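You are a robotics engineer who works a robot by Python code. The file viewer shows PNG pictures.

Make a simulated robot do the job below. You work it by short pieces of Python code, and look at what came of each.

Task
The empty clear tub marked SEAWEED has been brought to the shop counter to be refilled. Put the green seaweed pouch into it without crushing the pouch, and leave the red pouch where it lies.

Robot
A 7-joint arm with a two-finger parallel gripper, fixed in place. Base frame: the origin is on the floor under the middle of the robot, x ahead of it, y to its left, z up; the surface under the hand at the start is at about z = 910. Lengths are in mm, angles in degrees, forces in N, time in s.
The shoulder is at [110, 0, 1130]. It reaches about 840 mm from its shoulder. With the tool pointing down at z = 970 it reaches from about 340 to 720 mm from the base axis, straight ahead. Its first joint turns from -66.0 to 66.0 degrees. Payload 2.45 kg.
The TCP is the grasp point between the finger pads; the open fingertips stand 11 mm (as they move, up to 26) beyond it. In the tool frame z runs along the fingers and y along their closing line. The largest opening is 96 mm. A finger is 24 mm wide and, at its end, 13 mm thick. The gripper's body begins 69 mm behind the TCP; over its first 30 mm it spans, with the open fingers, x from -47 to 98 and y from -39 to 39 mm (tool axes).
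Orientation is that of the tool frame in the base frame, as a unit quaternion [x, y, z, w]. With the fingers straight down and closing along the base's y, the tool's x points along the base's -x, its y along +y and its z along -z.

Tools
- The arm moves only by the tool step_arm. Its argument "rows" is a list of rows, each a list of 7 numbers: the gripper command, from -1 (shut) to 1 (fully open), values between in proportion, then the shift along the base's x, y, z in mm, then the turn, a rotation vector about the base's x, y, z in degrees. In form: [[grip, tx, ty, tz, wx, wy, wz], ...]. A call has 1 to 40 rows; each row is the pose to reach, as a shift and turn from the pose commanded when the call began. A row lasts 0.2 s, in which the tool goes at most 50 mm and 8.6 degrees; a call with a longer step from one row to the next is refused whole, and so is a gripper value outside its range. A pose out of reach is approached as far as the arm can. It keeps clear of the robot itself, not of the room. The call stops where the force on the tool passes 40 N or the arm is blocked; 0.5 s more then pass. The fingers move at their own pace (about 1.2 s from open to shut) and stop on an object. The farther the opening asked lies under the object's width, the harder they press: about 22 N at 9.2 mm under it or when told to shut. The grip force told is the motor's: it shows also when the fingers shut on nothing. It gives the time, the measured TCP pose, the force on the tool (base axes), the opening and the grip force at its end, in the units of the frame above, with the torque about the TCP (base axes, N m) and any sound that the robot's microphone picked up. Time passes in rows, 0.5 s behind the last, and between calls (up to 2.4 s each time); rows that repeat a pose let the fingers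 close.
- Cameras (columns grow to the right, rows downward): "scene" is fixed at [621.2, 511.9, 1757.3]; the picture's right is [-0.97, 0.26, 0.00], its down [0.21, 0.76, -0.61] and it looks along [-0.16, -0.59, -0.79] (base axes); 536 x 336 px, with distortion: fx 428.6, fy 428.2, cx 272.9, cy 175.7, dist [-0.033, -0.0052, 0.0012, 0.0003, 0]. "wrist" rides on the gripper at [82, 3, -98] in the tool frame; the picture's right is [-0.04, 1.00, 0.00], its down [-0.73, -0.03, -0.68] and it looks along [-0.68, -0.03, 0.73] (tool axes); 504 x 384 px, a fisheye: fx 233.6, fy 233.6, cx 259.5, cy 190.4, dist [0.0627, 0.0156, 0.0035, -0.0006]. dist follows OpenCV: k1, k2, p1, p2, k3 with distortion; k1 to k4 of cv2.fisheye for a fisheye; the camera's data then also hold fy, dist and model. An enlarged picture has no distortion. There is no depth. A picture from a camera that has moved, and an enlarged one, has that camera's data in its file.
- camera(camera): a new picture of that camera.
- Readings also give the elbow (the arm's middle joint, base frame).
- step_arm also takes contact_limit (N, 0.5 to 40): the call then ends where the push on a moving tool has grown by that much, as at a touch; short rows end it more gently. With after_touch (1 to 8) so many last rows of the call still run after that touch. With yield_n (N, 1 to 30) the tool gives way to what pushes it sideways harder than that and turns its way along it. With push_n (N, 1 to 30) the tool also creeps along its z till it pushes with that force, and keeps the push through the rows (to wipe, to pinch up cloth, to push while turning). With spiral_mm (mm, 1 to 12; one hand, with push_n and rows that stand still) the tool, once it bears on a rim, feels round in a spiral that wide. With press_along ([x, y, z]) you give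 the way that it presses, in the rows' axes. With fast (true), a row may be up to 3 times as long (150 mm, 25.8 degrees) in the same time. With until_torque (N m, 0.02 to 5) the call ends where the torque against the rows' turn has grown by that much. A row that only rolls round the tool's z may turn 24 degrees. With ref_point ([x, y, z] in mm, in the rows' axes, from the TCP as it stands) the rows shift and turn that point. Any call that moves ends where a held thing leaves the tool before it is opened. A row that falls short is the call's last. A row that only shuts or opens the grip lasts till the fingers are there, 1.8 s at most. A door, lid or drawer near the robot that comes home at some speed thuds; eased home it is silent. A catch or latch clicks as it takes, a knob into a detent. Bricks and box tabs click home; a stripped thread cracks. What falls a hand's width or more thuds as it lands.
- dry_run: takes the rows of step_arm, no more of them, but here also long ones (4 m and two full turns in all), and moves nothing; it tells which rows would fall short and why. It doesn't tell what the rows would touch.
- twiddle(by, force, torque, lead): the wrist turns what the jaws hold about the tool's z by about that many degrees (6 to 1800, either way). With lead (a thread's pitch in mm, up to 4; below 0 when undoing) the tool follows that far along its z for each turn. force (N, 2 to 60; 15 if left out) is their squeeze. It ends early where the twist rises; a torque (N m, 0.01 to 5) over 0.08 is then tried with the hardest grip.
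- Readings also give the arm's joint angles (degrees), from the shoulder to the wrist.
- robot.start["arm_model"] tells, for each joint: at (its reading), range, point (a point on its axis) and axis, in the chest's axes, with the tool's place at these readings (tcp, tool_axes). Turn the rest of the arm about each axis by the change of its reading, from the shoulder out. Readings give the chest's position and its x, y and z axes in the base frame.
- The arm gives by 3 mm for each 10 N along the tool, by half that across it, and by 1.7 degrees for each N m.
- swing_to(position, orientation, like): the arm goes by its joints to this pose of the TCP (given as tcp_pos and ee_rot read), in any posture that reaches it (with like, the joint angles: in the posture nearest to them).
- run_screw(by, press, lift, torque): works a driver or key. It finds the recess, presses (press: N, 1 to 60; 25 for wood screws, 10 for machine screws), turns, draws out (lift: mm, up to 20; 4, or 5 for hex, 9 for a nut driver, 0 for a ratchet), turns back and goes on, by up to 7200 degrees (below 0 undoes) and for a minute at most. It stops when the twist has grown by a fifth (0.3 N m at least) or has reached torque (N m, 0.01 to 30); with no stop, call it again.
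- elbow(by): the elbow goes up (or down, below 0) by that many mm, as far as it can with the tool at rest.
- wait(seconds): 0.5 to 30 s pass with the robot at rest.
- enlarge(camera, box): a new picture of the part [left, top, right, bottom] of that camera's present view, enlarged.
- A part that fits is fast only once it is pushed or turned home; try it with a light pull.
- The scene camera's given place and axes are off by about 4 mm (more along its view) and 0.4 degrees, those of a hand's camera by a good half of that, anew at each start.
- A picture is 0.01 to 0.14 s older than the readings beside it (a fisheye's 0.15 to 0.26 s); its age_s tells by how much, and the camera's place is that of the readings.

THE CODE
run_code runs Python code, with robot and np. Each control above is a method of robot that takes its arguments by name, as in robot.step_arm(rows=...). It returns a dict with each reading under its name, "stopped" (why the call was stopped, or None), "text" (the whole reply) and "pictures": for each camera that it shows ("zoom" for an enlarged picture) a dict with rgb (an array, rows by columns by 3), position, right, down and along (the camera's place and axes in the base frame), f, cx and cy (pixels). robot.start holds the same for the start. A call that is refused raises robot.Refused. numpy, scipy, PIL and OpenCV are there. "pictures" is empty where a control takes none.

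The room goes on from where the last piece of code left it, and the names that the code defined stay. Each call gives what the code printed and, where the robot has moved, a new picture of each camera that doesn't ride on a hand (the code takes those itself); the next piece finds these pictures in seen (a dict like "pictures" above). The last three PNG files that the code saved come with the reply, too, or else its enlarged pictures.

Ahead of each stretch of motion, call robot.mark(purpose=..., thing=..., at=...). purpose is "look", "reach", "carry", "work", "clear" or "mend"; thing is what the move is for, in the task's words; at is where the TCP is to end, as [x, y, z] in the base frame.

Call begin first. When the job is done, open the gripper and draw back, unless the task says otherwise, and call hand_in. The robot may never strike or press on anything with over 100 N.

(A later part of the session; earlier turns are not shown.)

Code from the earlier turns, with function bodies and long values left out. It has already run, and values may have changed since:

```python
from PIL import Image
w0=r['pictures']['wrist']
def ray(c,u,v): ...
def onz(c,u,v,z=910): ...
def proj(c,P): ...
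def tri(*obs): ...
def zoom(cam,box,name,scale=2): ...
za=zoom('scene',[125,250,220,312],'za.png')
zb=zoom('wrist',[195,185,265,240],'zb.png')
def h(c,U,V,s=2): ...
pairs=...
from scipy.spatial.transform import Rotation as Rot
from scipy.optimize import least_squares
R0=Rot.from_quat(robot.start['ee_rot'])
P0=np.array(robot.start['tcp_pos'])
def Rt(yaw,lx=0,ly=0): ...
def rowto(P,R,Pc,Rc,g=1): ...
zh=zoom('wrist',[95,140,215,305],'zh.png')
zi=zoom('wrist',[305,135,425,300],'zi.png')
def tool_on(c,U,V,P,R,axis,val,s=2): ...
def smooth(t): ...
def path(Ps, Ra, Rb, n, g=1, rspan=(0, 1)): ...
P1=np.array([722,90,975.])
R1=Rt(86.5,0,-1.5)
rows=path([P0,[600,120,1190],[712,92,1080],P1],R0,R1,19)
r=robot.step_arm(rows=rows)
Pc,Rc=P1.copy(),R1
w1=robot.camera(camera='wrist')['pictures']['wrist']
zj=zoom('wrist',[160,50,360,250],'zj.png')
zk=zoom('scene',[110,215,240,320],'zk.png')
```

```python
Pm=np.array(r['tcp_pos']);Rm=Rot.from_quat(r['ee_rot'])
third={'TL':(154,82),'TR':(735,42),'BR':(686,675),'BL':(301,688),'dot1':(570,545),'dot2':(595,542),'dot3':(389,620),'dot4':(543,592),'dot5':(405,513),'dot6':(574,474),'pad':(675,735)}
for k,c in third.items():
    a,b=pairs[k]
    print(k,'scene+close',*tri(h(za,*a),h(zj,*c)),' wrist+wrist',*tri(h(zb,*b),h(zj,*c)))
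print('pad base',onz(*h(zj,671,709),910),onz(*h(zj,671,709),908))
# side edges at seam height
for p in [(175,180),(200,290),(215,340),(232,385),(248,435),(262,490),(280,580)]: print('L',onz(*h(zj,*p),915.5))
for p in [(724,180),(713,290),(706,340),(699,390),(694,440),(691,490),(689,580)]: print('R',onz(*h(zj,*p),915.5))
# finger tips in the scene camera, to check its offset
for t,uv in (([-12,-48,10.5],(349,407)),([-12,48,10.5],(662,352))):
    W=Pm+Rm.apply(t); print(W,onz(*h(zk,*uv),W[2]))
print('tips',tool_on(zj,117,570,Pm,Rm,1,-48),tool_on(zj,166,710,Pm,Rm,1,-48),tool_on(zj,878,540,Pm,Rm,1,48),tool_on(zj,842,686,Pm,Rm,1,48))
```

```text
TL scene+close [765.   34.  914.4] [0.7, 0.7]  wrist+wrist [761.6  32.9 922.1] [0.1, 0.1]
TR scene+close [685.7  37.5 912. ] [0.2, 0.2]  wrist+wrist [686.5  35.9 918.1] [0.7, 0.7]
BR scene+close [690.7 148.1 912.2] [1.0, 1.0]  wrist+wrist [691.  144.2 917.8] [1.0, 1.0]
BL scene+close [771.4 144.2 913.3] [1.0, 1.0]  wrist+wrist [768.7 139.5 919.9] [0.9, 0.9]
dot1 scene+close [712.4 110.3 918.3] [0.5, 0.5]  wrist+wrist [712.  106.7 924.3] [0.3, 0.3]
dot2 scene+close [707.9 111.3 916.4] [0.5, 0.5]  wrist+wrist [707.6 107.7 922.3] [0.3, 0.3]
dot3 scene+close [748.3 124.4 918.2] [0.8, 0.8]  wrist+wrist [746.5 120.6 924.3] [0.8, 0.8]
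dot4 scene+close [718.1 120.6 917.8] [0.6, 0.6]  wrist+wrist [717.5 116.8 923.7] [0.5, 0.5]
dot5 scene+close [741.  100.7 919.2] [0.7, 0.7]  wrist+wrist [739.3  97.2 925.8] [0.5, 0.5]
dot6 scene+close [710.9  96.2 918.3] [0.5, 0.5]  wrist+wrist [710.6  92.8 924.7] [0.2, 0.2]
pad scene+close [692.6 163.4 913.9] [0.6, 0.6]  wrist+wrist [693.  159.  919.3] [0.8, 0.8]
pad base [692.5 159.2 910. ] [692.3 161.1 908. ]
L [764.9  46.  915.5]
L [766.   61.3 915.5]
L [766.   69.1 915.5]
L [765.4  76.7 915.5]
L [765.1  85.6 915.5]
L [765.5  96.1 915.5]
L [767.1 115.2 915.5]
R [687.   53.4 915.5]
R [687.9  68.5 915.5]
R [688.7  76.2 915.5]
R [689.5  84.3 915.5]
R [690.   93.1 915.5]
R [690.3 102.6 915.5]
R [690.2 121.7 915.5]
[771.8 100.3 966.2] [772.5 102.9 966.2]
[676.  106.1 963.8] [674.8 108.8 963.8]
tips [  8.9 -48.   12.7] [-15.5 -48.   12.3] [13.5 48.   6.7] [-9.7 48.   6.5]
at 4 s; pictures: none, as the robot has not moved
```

```python
def camR(c): return np.array([c['right'],c['down'],c['along']]).T
# camera in the tool frame, from the start
Rct=R0.inv().as_matrix()@camR(w0); pct=R0.inv().apply(w0['position']-P0)
def tcp_of(c):
    Rw=camR(c)@Rct.T; return c['position']-Rw@pct, Rot.from_matrix(Rw)
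Pn,Rn=tcp_of(zj); print('tcp now',Pn,np.degrees((Rn*R1.inv()).as_rotvec()))
def adj(c,e):
    c=dict(c);M=camR(c);c['position']=c['position']+M@e[:3];M=M@Rot.from_rotvec(np.radians(e[3:])).as_matrix()
    c['right'],c['down'],c['along']=M.T;return c
obs=[];names=[]
for k,(a,b) in pairs.items():
    if k in('wood','wood2'): continue
    names.append(k);sg=2.5 if k in('TL','TR','BL','BR','spot') else 0.8
    obs+= [(k,'s',h(za,*a),sg),(k,'w',h(zb,*b),sg)]
    if k in third: obs.append((k,'w',h(zj,*third[k]),sg))
names.append('padbase');obs+=[('padbase','w',h(zj,672,709),1)]
X0=np.array([tri(*[o[2] for o in obs if o[0]==k])[0] if k!='padbase' else [692,160,909] for k in names])
tipw=[(zh,(681,119),[12,-48,11]),(zh,(740,281),[-12,-48,11]),(zi,(313,117),[12,48,11]),(zi,(271,286),[-12,48,11])]
def res(x):
    es,ew=x[:6],x[6:12];X=x[12:].reshape(-1,3);out=[es[:3]/[3,3,5],es[3:]/.3,ew[:3]/1.7,ew[3:]/.2]
    for k,w,(c,u,v),sg in obs:
        out.append((proj(adj(c,es if w=='s' else ew),X[names.index(k)])-[u,v])/sg)
    for c,uv,t in tipw:
        t=np.array(t,float)*[.97,1,.96]
        out.append((proj(adj(c,ew),P0+R0.apply(t))-h(c,*uv)[1:])/2.5)
    for t,uv in (([-12,-48,10.5],(349,407)),([-12,48,10.5],(662,352))):
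        out.append((proj(adj(zk,es),Pn+Rn.apply(t))-h(zk,*uv)[1:])/1.2)
    out.append((X[names.index('pad')]-X[names.index('padbase')])[:2]/.4)
    return np.concatenate(out)
s=least_squares(res,np.r_[np.zeros(12),X0.ravel()],diff_step=None)
np.set_printoptions(precision=2)
print(s.cost,s.x[:6],s.x[6:12]);es,ew=s.x[:6],s.x[6:12]
sd=np.sqrt(np.diag(np.linalg.inv(s.jac.T@s.jac)))[12:].reshape(-1,3)
for k,X,d in zip(names,s.x[12:].reshape(-1,3),sd): print(k,X,d)
for c,a,b in((zh,(380,470),(635,825)),(zi,(627,455),(362,840))):
    A=tool_on(adj(c,ew),*a,P0,R0,0,13);B=tool_on(adj(c,ew),*b,P0,R0,0,13);print(A,B,np.degrees(np.arctan2(abs(A[1]-B[1]),A[2]-B[2])))
```

```text
tcp now [721.7  91.8 975.4] [-0.1  0.1  0. ]
10.947052838690137 [-1.18  0.49  9.56  0.07 -0.06 -0.2 ] [-0.75  0.13 -0.    0.38  0.22  0.09]
TL [764.02  33.06 914.58] [0.79 0.58 1.5 ]
TR [685.56  36.38 912.76] [0.62 0.57 1.25]
BR [690.32 146.   913.38] [0.7  0.72 1.13]
BL [770.07 141.73 913.99] [0.77 0.74 1.22]
dot1 [711.7  108.36 919.22] [0.32 0.38 0.67]
dot2 [707.24 109.31 917.29] [0.32 0.38 0.67]
dot3 [747.22 122.35 918.86] [0.33 0.4  0.7 ]
dot4 [717.38 118.55 918.66] [0.31 0.39 0.67]
dot5 [740.02  98.86 919.99] [0.33 0.38 0.71]
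dot6 [710.32  94.39 919.34] [0.32 0.37 0.68]
pad [692.03 160.98 915.04] [0.33 0.42 0.64]
spot [675.29  61.27 907.15] [1.11 1.03 1.81]
padbase [691.89 160.96 906.26] [0.4  0.58 1.  ]
[ 13.   -57.58 -39.24] [ 13.   -28.75 -67.21] 45.86814653726814
[ 13.    57.89 -38.58] [ 13.    29.21 -67.24] 45.017821464885806
at 4 s; pictures: none, as the robot has not moved
```

```python
def G(w): return w/48-1
R2=Rt(87.2,0,-1.3)
zs=[970,965,960,955,950,945,940,936,932.5,930,928,926.5,925.3,924.2,923.2,922.2,921.2,920.2]
rv=np.degrees((R2*Rc.inv()).as_rotvec());rows=[]
for i,z in enumerate(zs):
    a=smooth(min(1,(i+1)/6))
    rows.append([G(88),a*(727.7-Pc[0]),a*(88.5-Pc[1]),z-Pc[2],*(rv*a)])
print(robot.dry_run(rows=rows)['text'])
robot.mark(purpose='reach',thing='green seaweed pouch',at=[727.7,88.5,924])
r=robot.step_arm(rows=rows,contact_limit=2.5); print(r['text'])
zl=zoom('wrist',[150,50,370,260],'zl.png')
zm=zoom('scene',[120,235,230,320],'zm.png')
print(tcp_of(zl)[0])
```

```text
every row is in reach
time_s: 7.9
tcp_pos: [726.6, 89.8, 925.7]
ee_rot: [-0.688, 0.726, -0.007, 0.008]
ft_force: [-1.1, 0.1, 0.2]
moment: [-0.03, 0.0, 0.02]
grip_width: 88.0
finger_force: 0.2
joint angles: [-7.8, 77.8, 2.7, 23.0, -2.9, 77.9, -78.1]
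elbow: [427.1, 43.8, 1169.5]
joints allow a turn about the tool's z of: [250.0, -100.0]
chest position: [110.4, 0.0, 1130.6]
chest axes: [[1.0, 0.0, 0.0], [0.0, 1.0, 0.0], [0.0, 0.0, 1.0]]
stopped in row 16: the force on the tool changed by as much as was asked; the commanded pose now lies on the row's line, as far along as the tool got
[726.99  89.98 924.84]
at 8 s; pictures: scene, zl.png, zm.png
```

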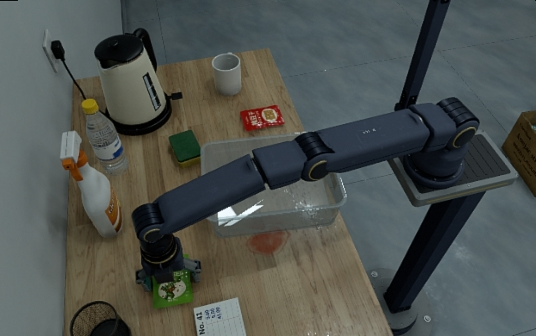

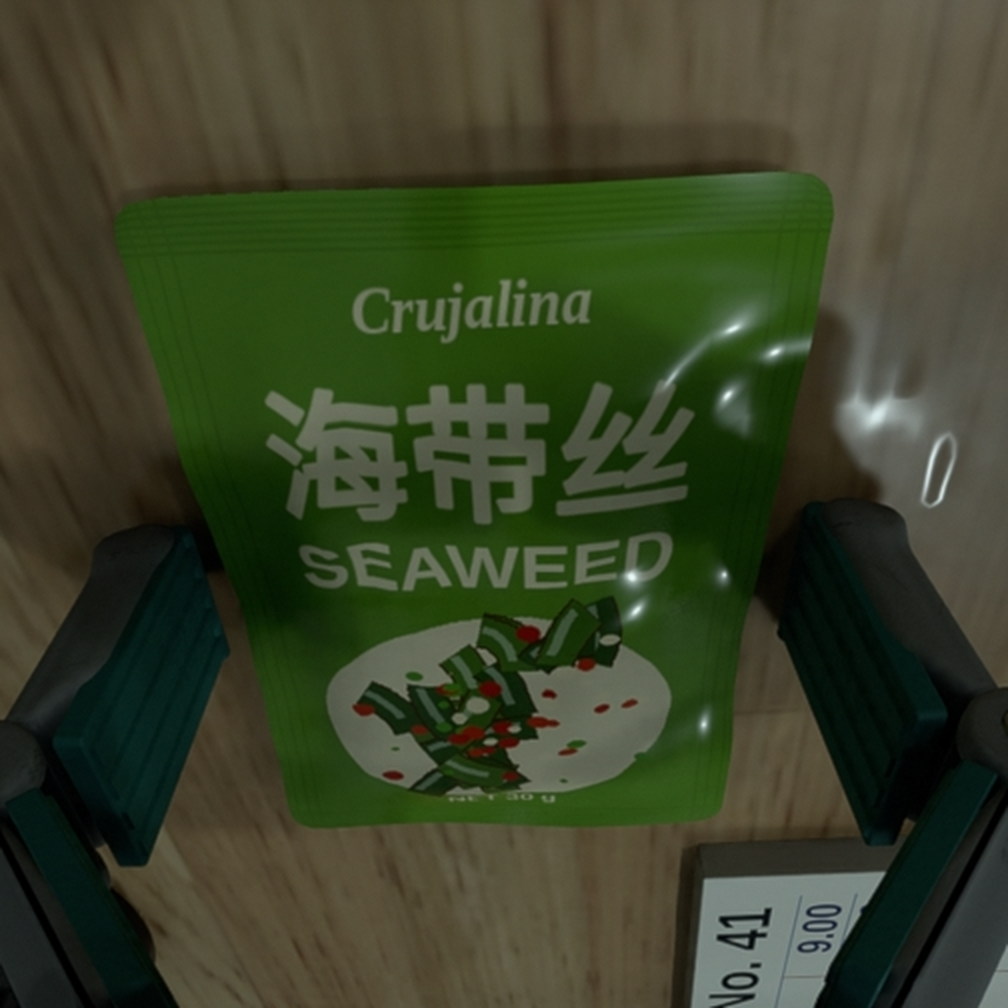

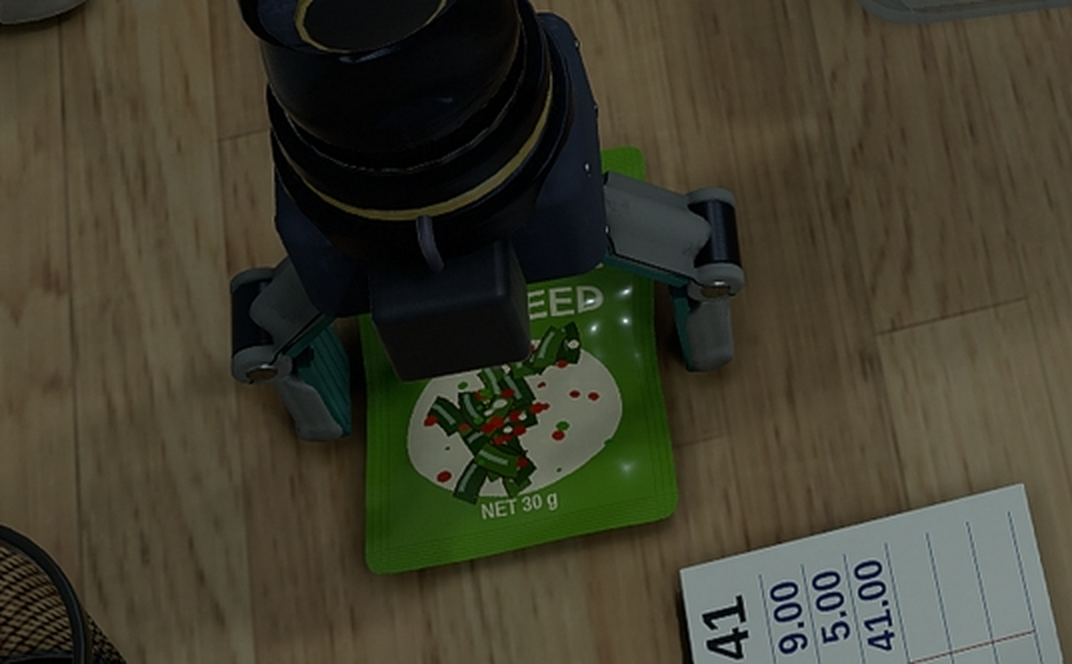

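```python
Pn,Rn=tcp_of(zl);cl=adj(zl,ew)
print('tips',tool_on(cl,192,532,Pn,Rn,1,-44),tool_on(cl,230,650,Pn,Rn,1,-44),tool_on(cl,806,505,Pn,Rn,1,44),tool_on(cl,777,630,Pn,Rn,1,44))
def ext(w): return np.sqrt(51**2-(36.2-(96-w)/2)**2)-36+11
robot.mark(purpose='reach',thing='green seaweed pouch',at=[727.5,89,930])
dz=ext(77)-ext(88)+0.6
r=robot.step_arm(rows=[[G(84),0,0,dz*.45,0,0,0],[G(80.5),0,0,dz*.8,0,0,0],[G(77),0,0,dz,0,0,0]]);wcmd=77
print(wcmd,r['tcp_pos'],r['ft_force'],r['grip_width'],r['finger_force'],r['stopped'])
if r['finger_force']<3:
    r=robot.step_arm(rows=[[G(73.8),0,0,ext(73.8)-ext(77),0,0,0]]);wcmd=73.8
    print(wcmd,r['tcp_pos'],r['ft_force'],r['grip_width'],r['finger_force'],r['stopped'])
zn=zoom('wrist',[150,50,370,260],'zn.png')
zo=zoom('scene',[120,235,230,320],'zo.png')
print(tcp_of(zn)[0]); print(robot.camera(camera='wrist')['text'])
```

```text
tips [ 11.32 -44.    13.82] [-11.38 -44.    14.  ] [12.67 44.   13.2 ] [-10.78  44.    14.  ]
77 [727.0, 88.4, 930.1] [0.0, 0.0, 0.0] 76.9 0.3 None
73.8 [727.2, 88.1, 931.2] [0.2, 0.4, -0.1] 74.3 0.3 None
[727.59  88.48 929.49]
taken
at 14 s; pictures: scene, zn.png, zo.png
```

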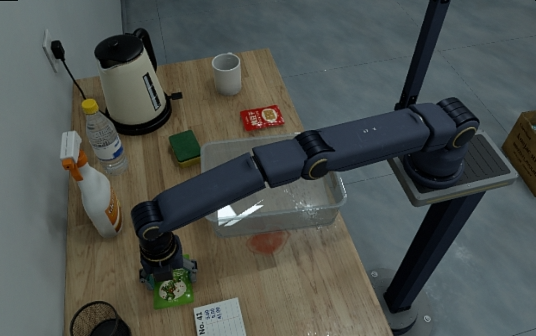

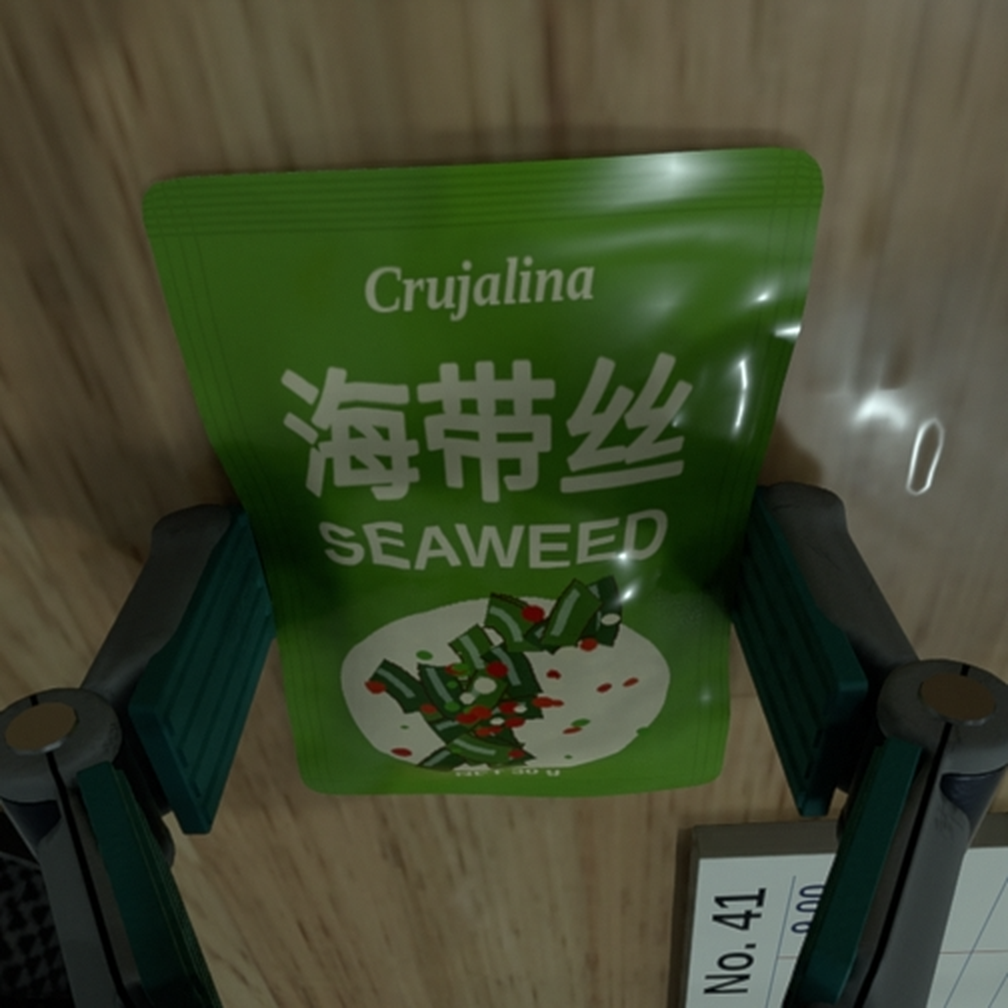

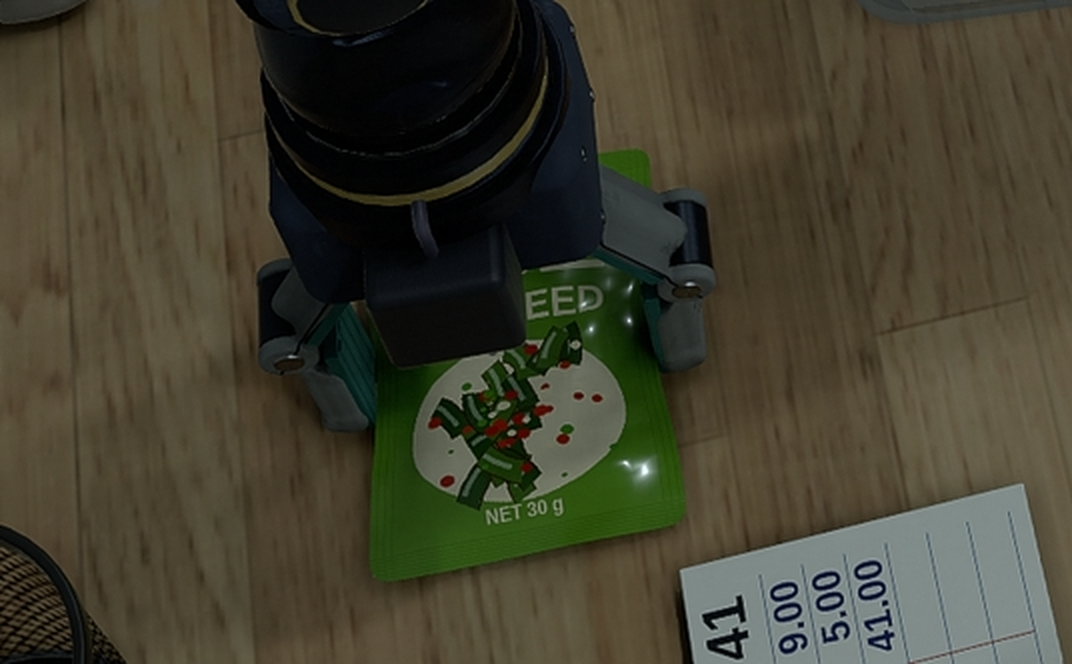

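```python
dz=ext(68)-ext(73.8)
r=robot.step_arm(rows=[[G(68),0,0,dz,0,0,0]]);wcmd=68
print(wcmd,r['tcp_pos'],r['ft_force'],r['grip_width'],r['finger_force'],r['stopped'])
zn=zoom('wrist',[150,50,370,260],'zn.png')
zo=zoom('scene',[120,235,230,320],'zo.png')
print(tcp_of(zn)[0])
```

```text
68 [726.3, 88.0, 932.1] [1.0, 0.5, 0.5] 68.1 0.1 None
[726.92  88.7  932.14]
at 15 s; pictures: scene, zn.png, zo.png
```

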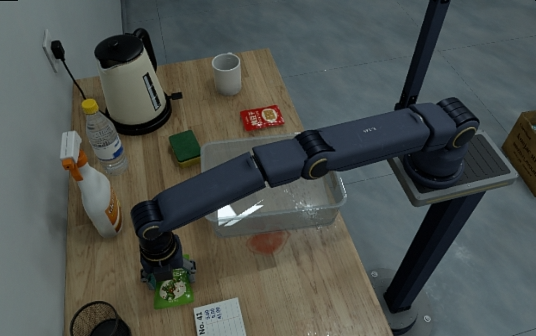

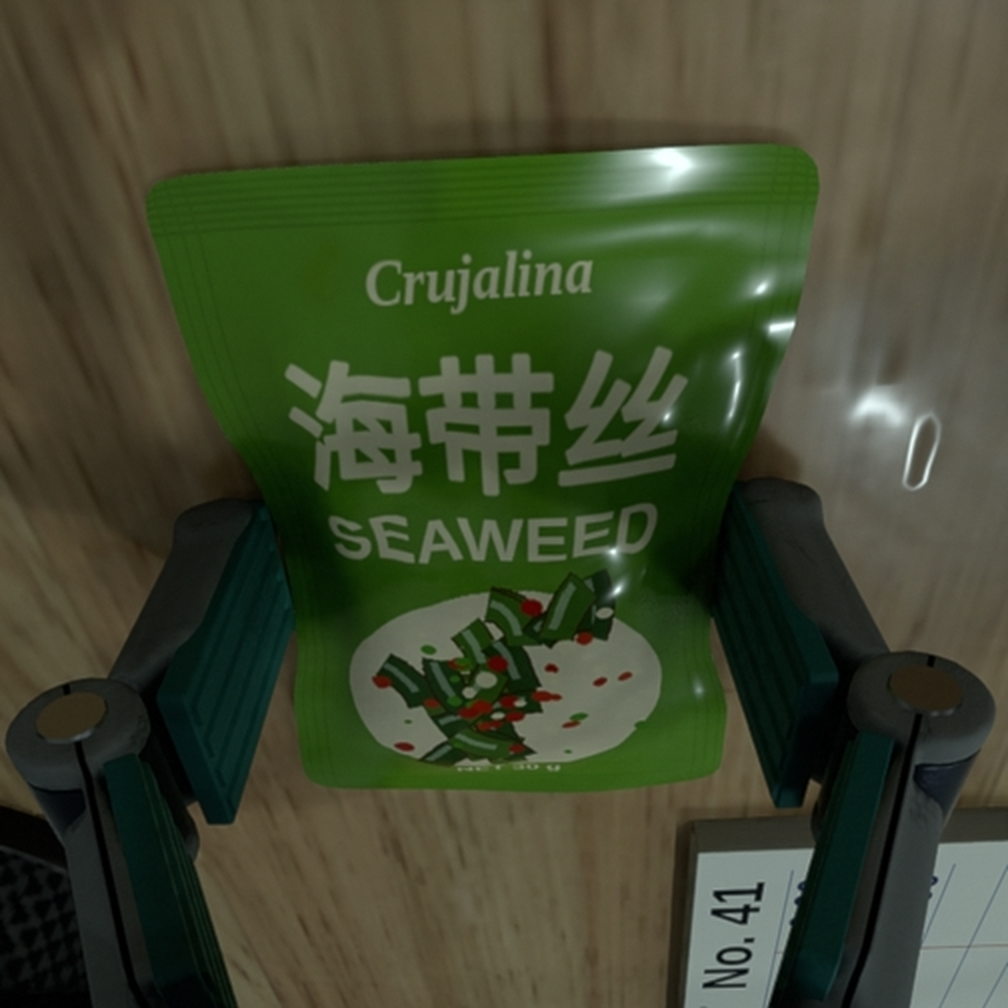

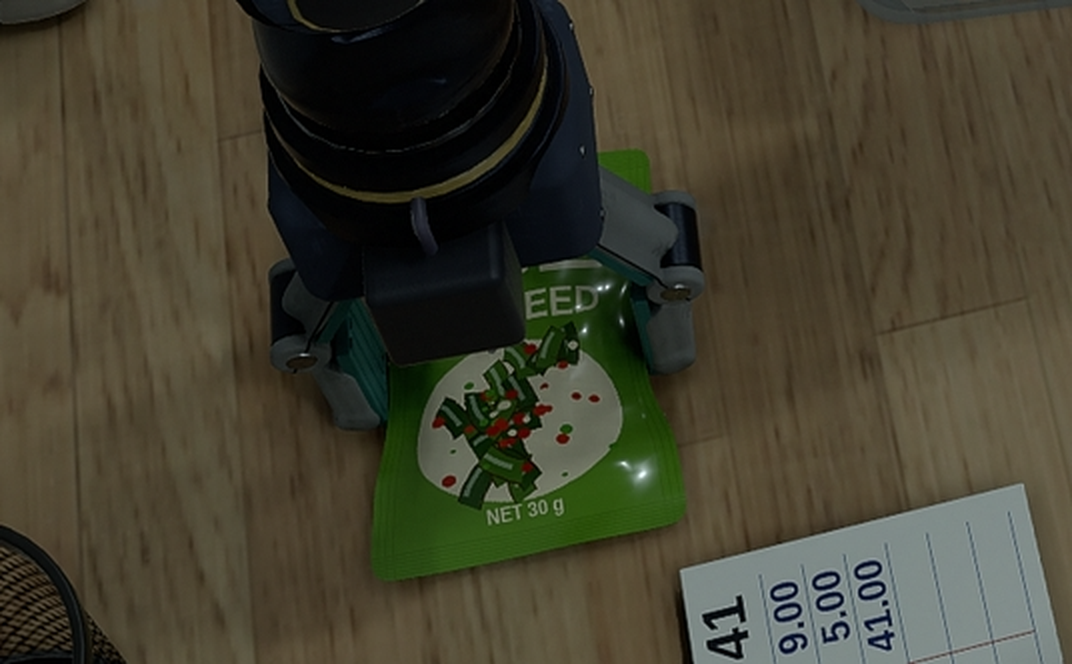

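```python
r=robot.step_arm(rows=[[G(62),0,0,0.9,0,0,0]]);wcmd=62
print(wcmd,r['tcp_pos'],r['ft_force'],r['grip_width'],r['finger_force'],r['stopped'])
zn=zoom('wrist',[150,50,370,260],'zn.png')
zo=zoom('scene',[120,235,230,320],'zo.png')
print(tcp_of(zn)[0])
```

```text
62 [726.0, 87.6, 933.8] [0.2, 0.6, -0.1] 61.8 0.7 None
[726.03  89.08 933.13]
at 16 s; pictures: scene, zn.png, zo.png
```

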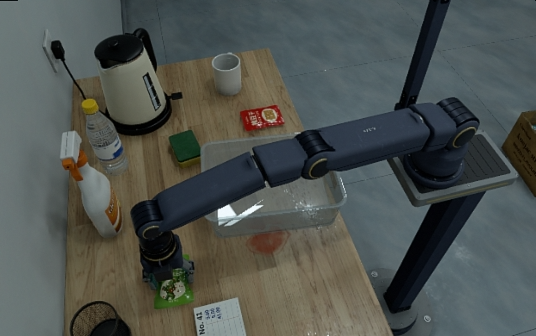

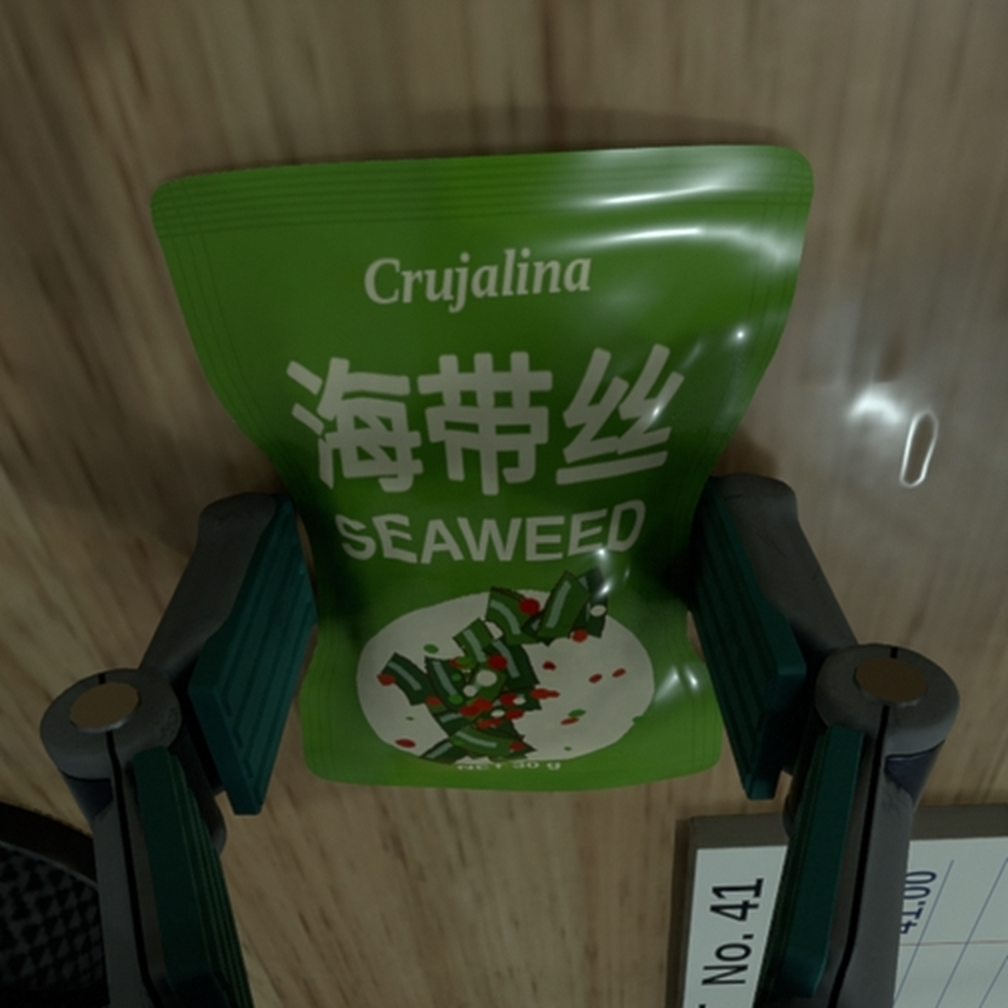

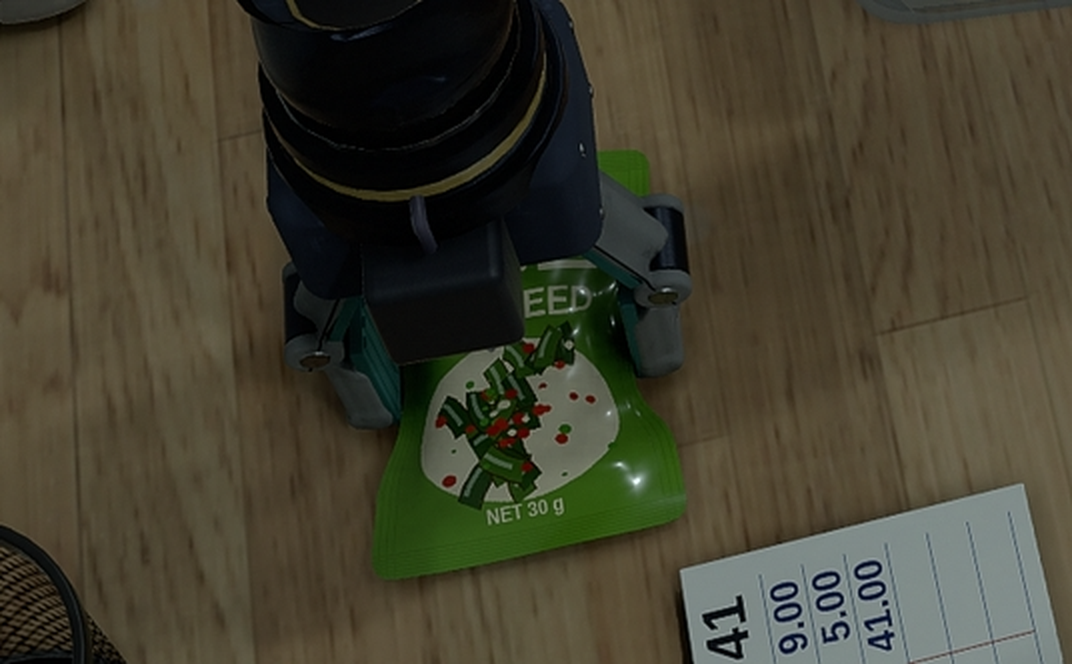

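```python
robot.mark(purpose='carry',thing='green seaweed pouch',at=[485,-62,938])
rows=[[G(62),-6*s*s,0,28*s,0,0,0] for s in smooth(np.linspace(0,1,7)[1:])]
r=robot.step_arm(rows=rows);print(r['text'])
zp=zoom('wrist',[150,50,370,260],'zp.png')
zq=zoom('scene',[120,225,230,310],'zq.png')
print(tcp_of(zp)[0])
```

```text
time_s: 17.3
tcp_pos: [722.0, 89.6, 962.4]
ee_rot: [-0.689, 0.725, -0.007, 0.008]
ft_force: [-0.3, 0.2, 0.1]
moment: [0.02, 0.03, 0.03]
grip_width: 61.5
finger_force: 0.1
joint angles: [-7.7, 71.9, 2.8, 28.4, -2.9, 78.5, -78.0]
elbow: [420.6, 43.5, 1205.3]
joints allow a turn about the tool's z of: [260.0, -100.0]
chest position: [110.4, 0.0, 1130.6]
chest axes: [[1.0, 0.0, 0.0], [0.0, 1.0, 0.0], [0.0, 0.0, 1.0]]
[721.95  88.76 961.95]
at 17 s; pictures: scene, zp.png, zq.png
```

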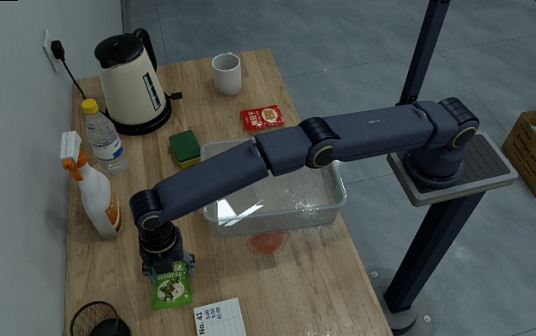

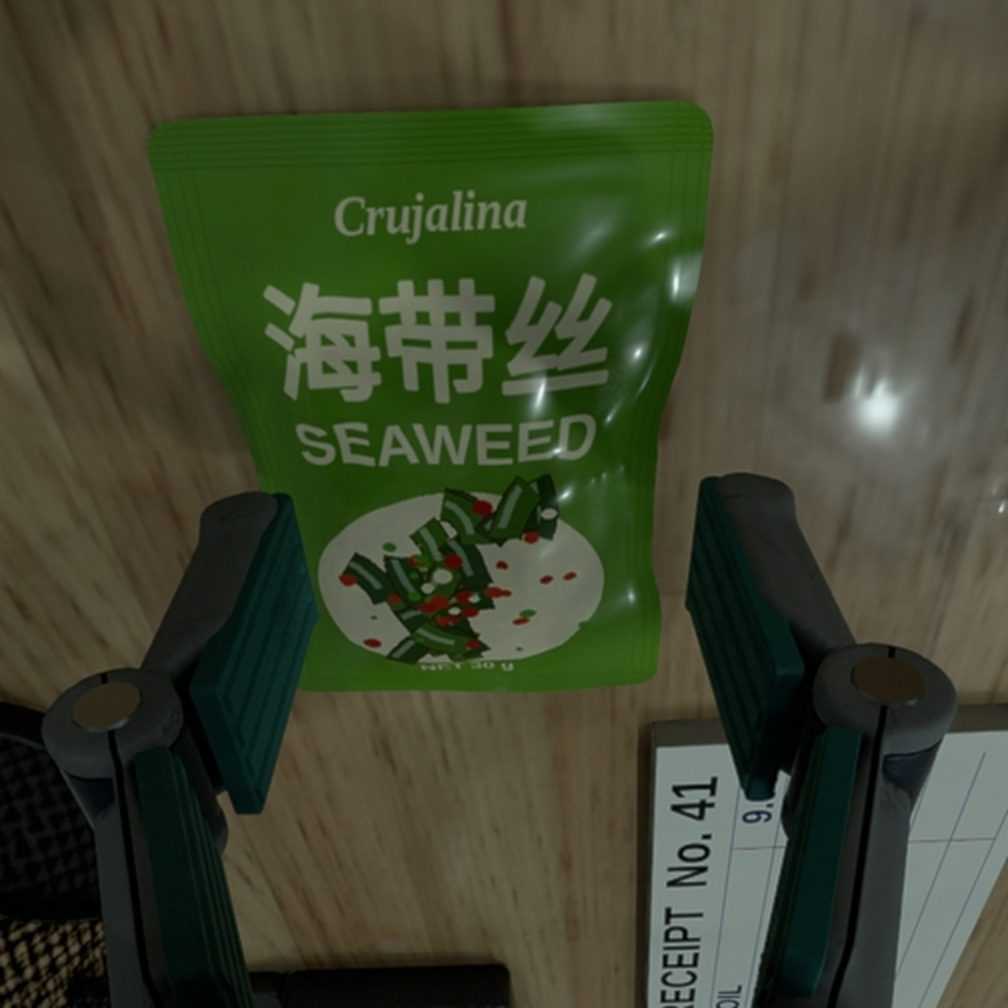

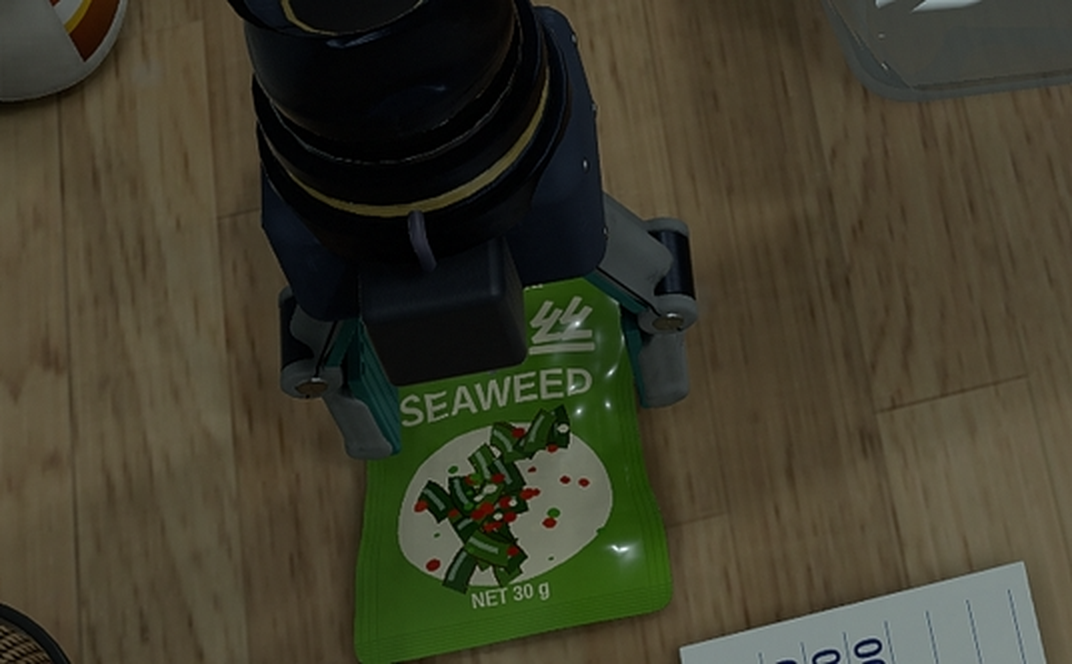

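```python
Pn,Rn=tcp_of(zp);cl=adj(zp,ew)
print('tips',tool_on(cl,292,497,Pn,Rn,1,-31),tool_on(cl,319,615,Pn,Rn,1,-31),tool_on(cl,700,480,Pn,Rn,1,31),tool_on(cl,686,605,Pn,Rn,1,31),ext(62))
for p in [(144,122),(716,98),(656,682),(258,470),(245,420),(657,450),(654,500),(654,550)]: print(p,onz(*h(cl,*p),913.5))
zr=zoom('wrist',[150,50,370,260],'zr.png')
zs_=zoom('scene',[130,245,220,315],'zs.png')
print(tcp_of(zr)[0])
```

```text
tips [ 11.1  -31.    22.98] [-12.12 -31.    23.39] [11.1  31.   23.72] [-11.94  31.    22.67] 22.24785709426407
(144, 122) [767.66  30.15 913.5 ]
(716, 98) [687.95  34.12 913.5 ]
(656, 682) [693.31 143.   913.5 ]
(258, 470) [766.44  85.22 913.5 ]
(245, 420) [766.07  75.47 913.5 ]
(657, 450) [694.58  86.92 913.5 ]
(654, 500) [694.86  97.09 913.5 ]
(654, 550) [694.59 108.21 913.5 ]
[721.95  88.76 961.95]
at 17 s; pictures: zr.png, zs.png
```

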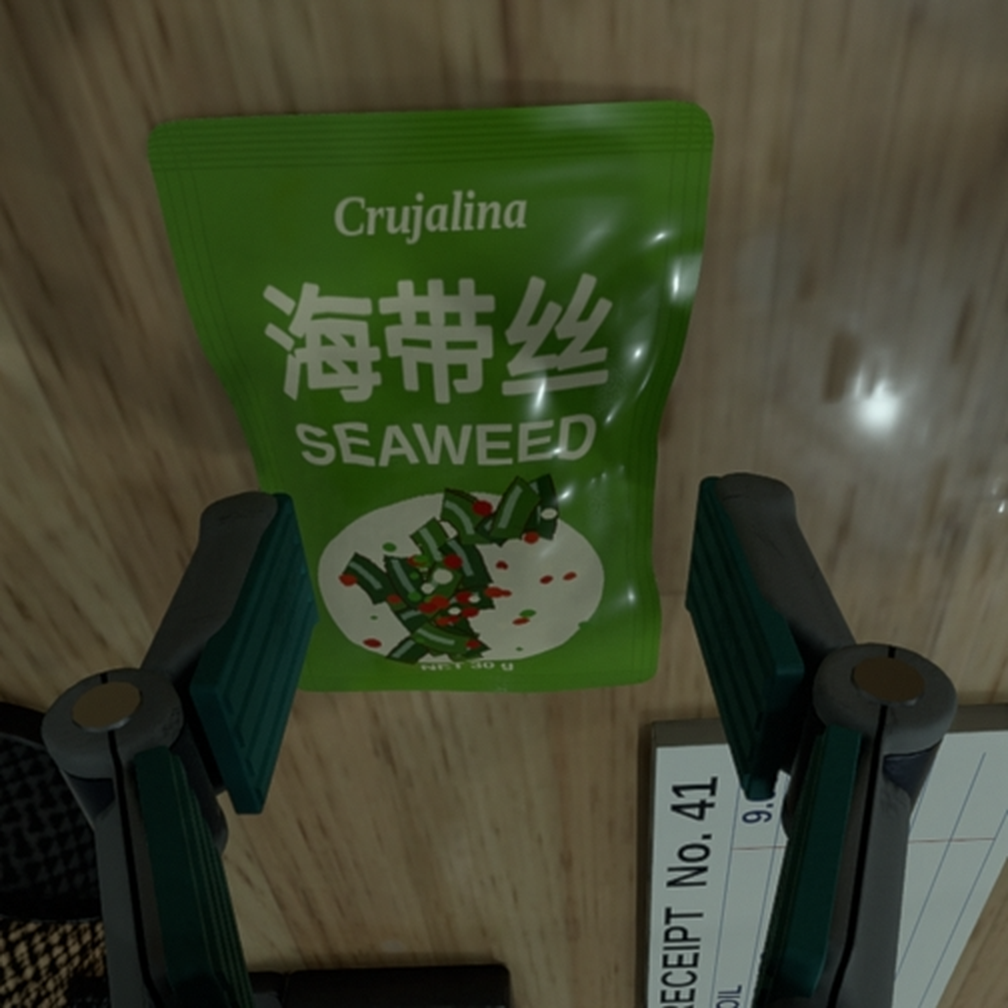

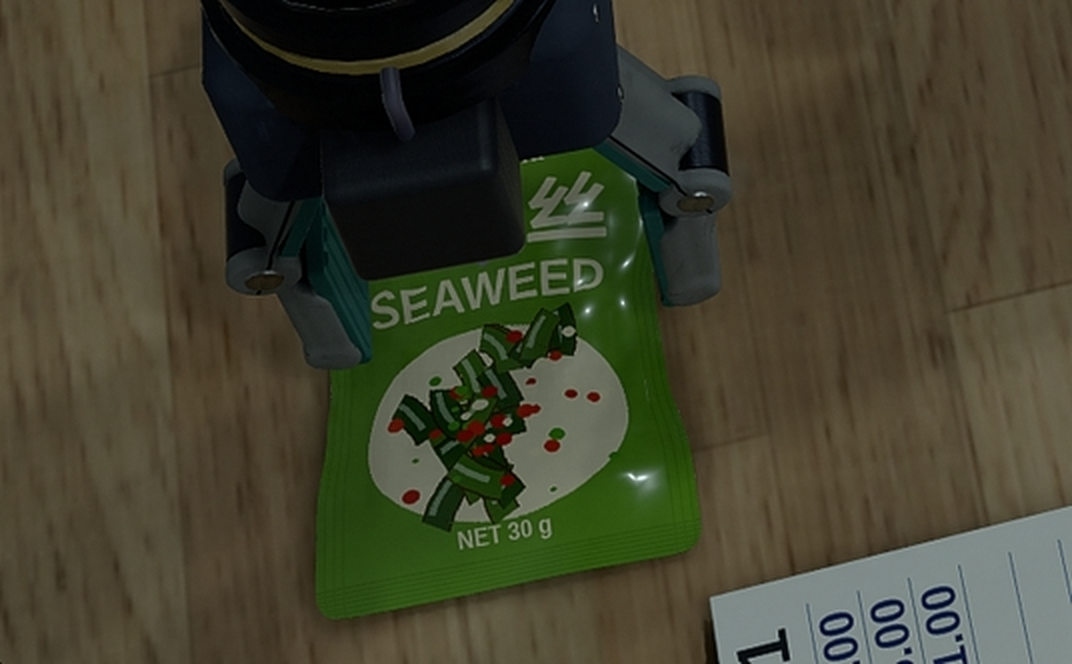

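```python
robot.mark(purpose='mend',thing='green seaweed pouch',at=[723,86.5,933.3])
Pn=np.array([721.9,88.6,961.8])
rows=[]
for i,z in enumerate([961,959,956,952,947,941,935,930.5,927.5,926]):
    a=smooth(min(1,(i+1)/6));rows.append([G(86),a*(728.5-Pn[0]),a*(86.5-Pn[1]),z-Pn[2],0,0,0])
ws=[81,76,72,68,64,60,56,52,52];prev=86
for i,w in enumerate(ws):
    a=smooth(min(1,(i+1)/5));lean=1.3*(1-a)
    z=909+ext(prev)+np.radians(lean)*(prev/2+5)+0.4
    rows.append([G(w),728.5-6*a-Pn[0],86.5-Pn[1],z-Pn[2],0,1.3*a,0]);prev=w
print(robot.dry_run(rows=rows)['text'])
r=robot.step_arm(rows=rows);print(r['text'])
zn=zoom('wrist',[150,50,370,260],'zn.png')
zo=zoom('scene',[120,235,230,320],'zo.png')
print(tcp_of(zn)[0])
```

```text
every row is in reach
time_s: 23.0
tcp_pos: [721.5, 85.8, 933.8]
ee_rot: [-0.688, 0.725, 0.001, 0.001]
ft_force: [0.7, 1.7, 3.3]
moment: [0.01, 0.02, -0.04]
grip_width: 52.1
finger_force: 0.7
joint angles: [-7.4, 76.5, 3.0, 24.3, -2.9, 79.3, -78.3]
elbow: [425.9, 44.0, 1177.2]
joints allow a turn about the tool's z of: [260.0, -100.0]
chest position: [110.4, 0.0, 1130.6]
chest axes: [[1.0, 0.0, 0.0], [0.0, 1.0, 0.0], [0.0, 0.0, 1.0]]
[721.71  87.5  933.48]
at 23 s; pictures: scene, zn.png, zo.png
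```

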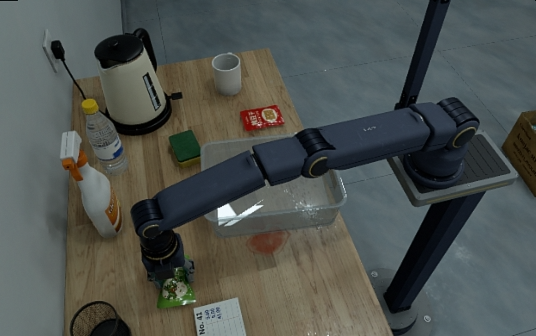

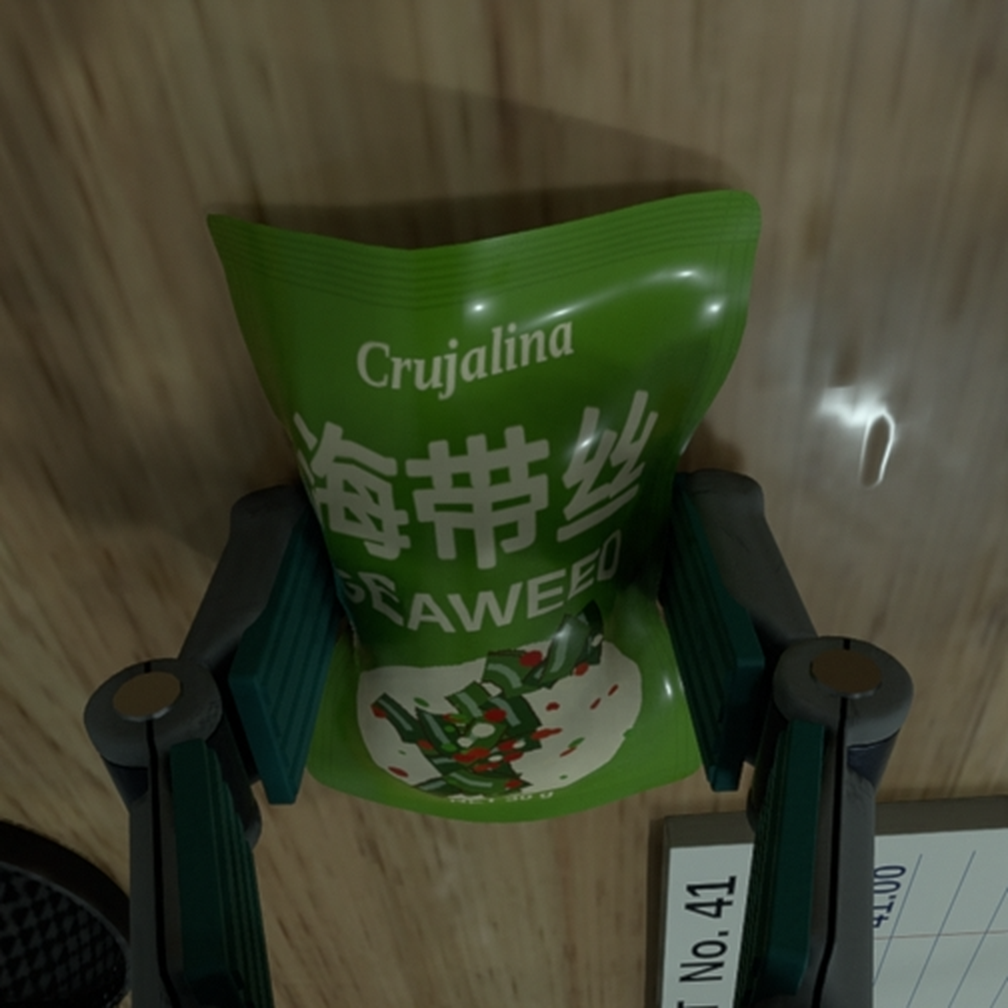

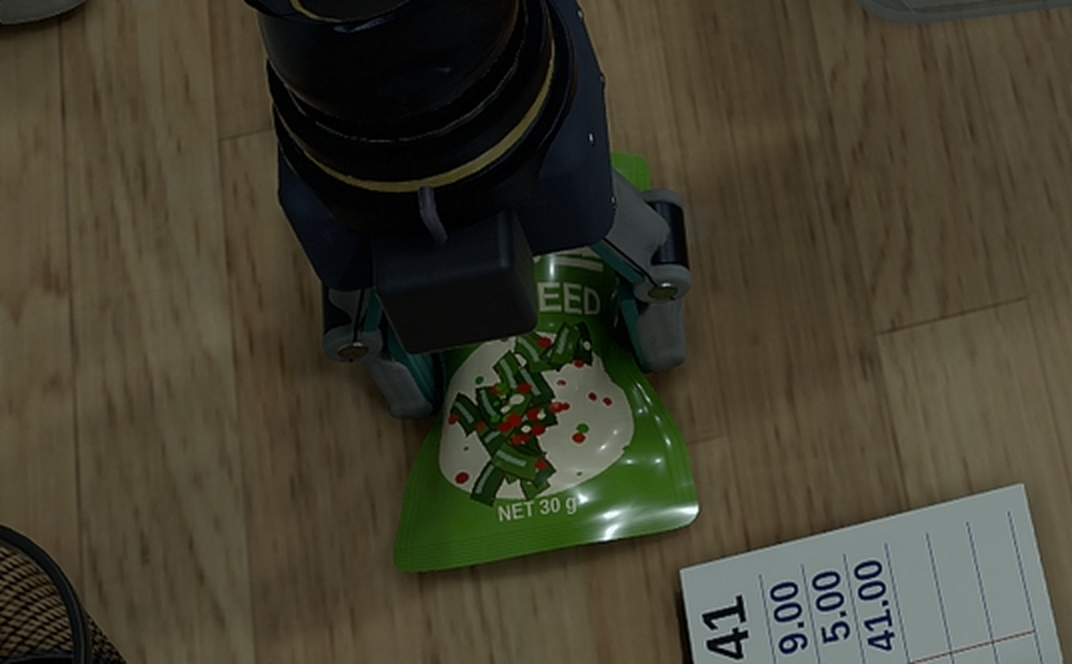

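```python
r=robot.step_arm(rows=[[G(47),0,0,0.8,0,0,0],[G(42),0,0,1.8,0,0,0]]);wcmd=42
print(wcmd,r['tcp_pos'],r['ft_force'],r['grip_width'],r['finger_force'],r['stopped'])
zn=zoom('wrist',[150,50,370,260],'zn.png')
zo=zoom('scene',[120,235,230,320],'zo.png')
print(tcp_of(zn)[0])
```

```text
42 [721.3, 86.6, 935.2] [0.6, -0.1, 1.4] 41.5 1.0 None
[721.15  85.48 935.99]
at 24 s; pictures: scene, zn.png, zo.png
```

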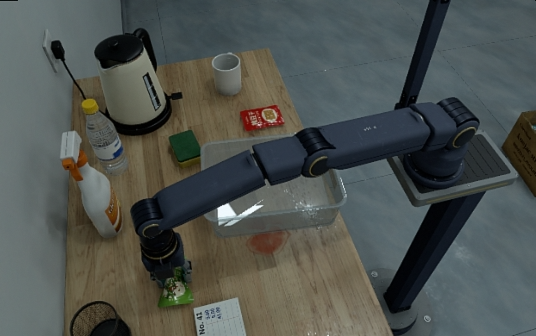

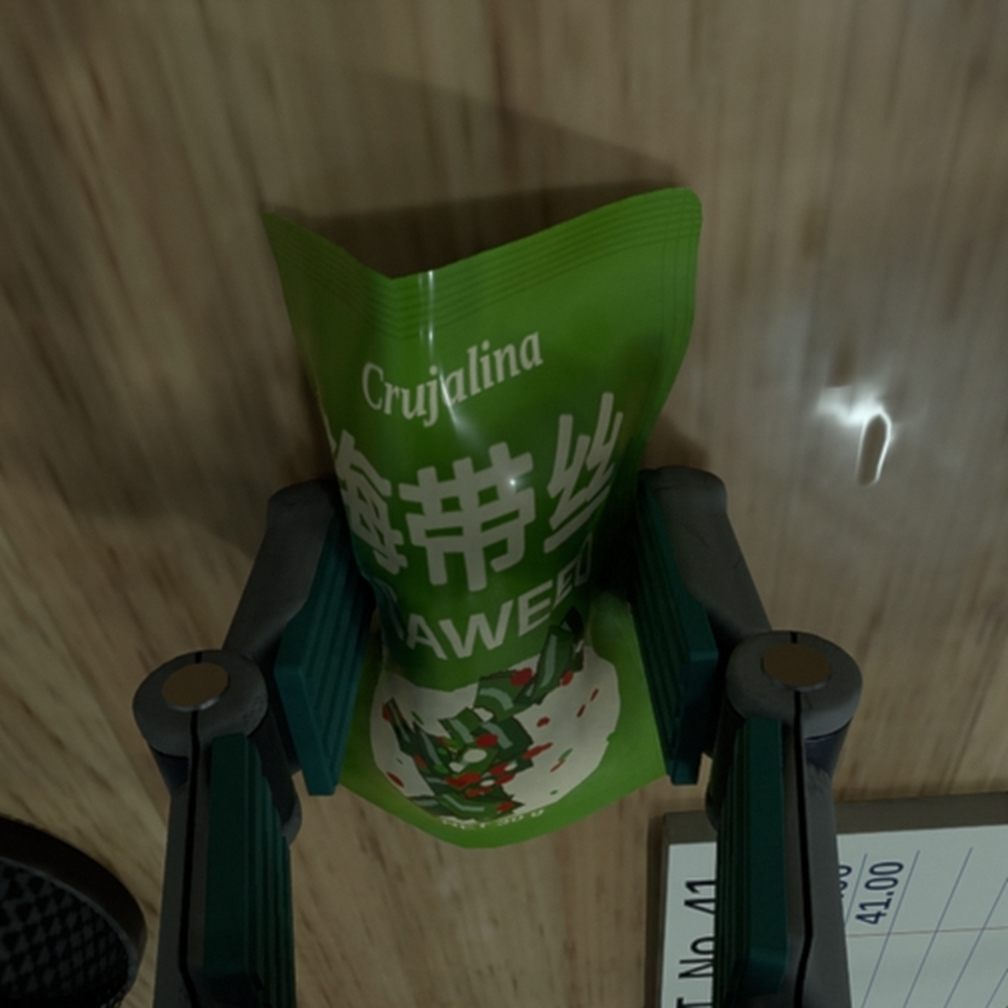

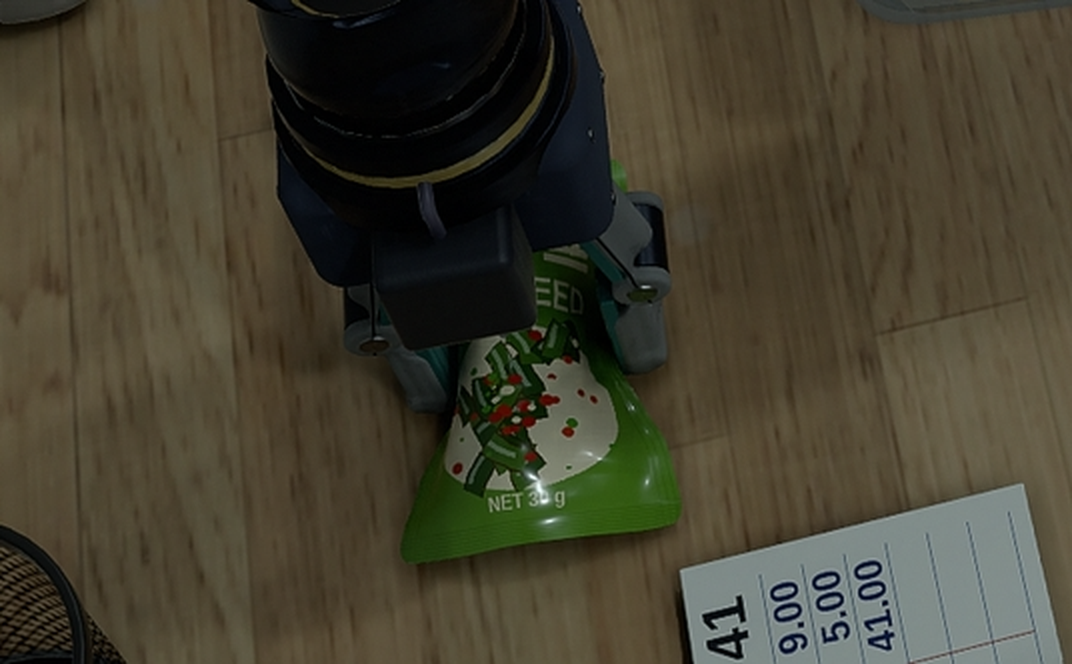

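```python
r=robot.step_arm(rows=[[G(38),0,0,0.4,0,0,0],[G(34),0,0,0.8,0,0,0]]);wcmd=34
print(wcmd,r['tcp_pos'],r['ft_force'],r['grip_width'],r['finger_force'],r['stopped'])
zn=zoom('wrist',[150,50,370,260],'zn.png')
zo=zoom('scene',[120,235,230,320],'zo.png')
print(tcp_of(zn)[0])
```

```text
34 [722.3, 85.0, 935.6] [-0.3, -0.4, 0.2] 34.6 0.6 None
[721.77  86.52 936.14]
at 25 s; pictures: scene, zn.png, zo.png
```

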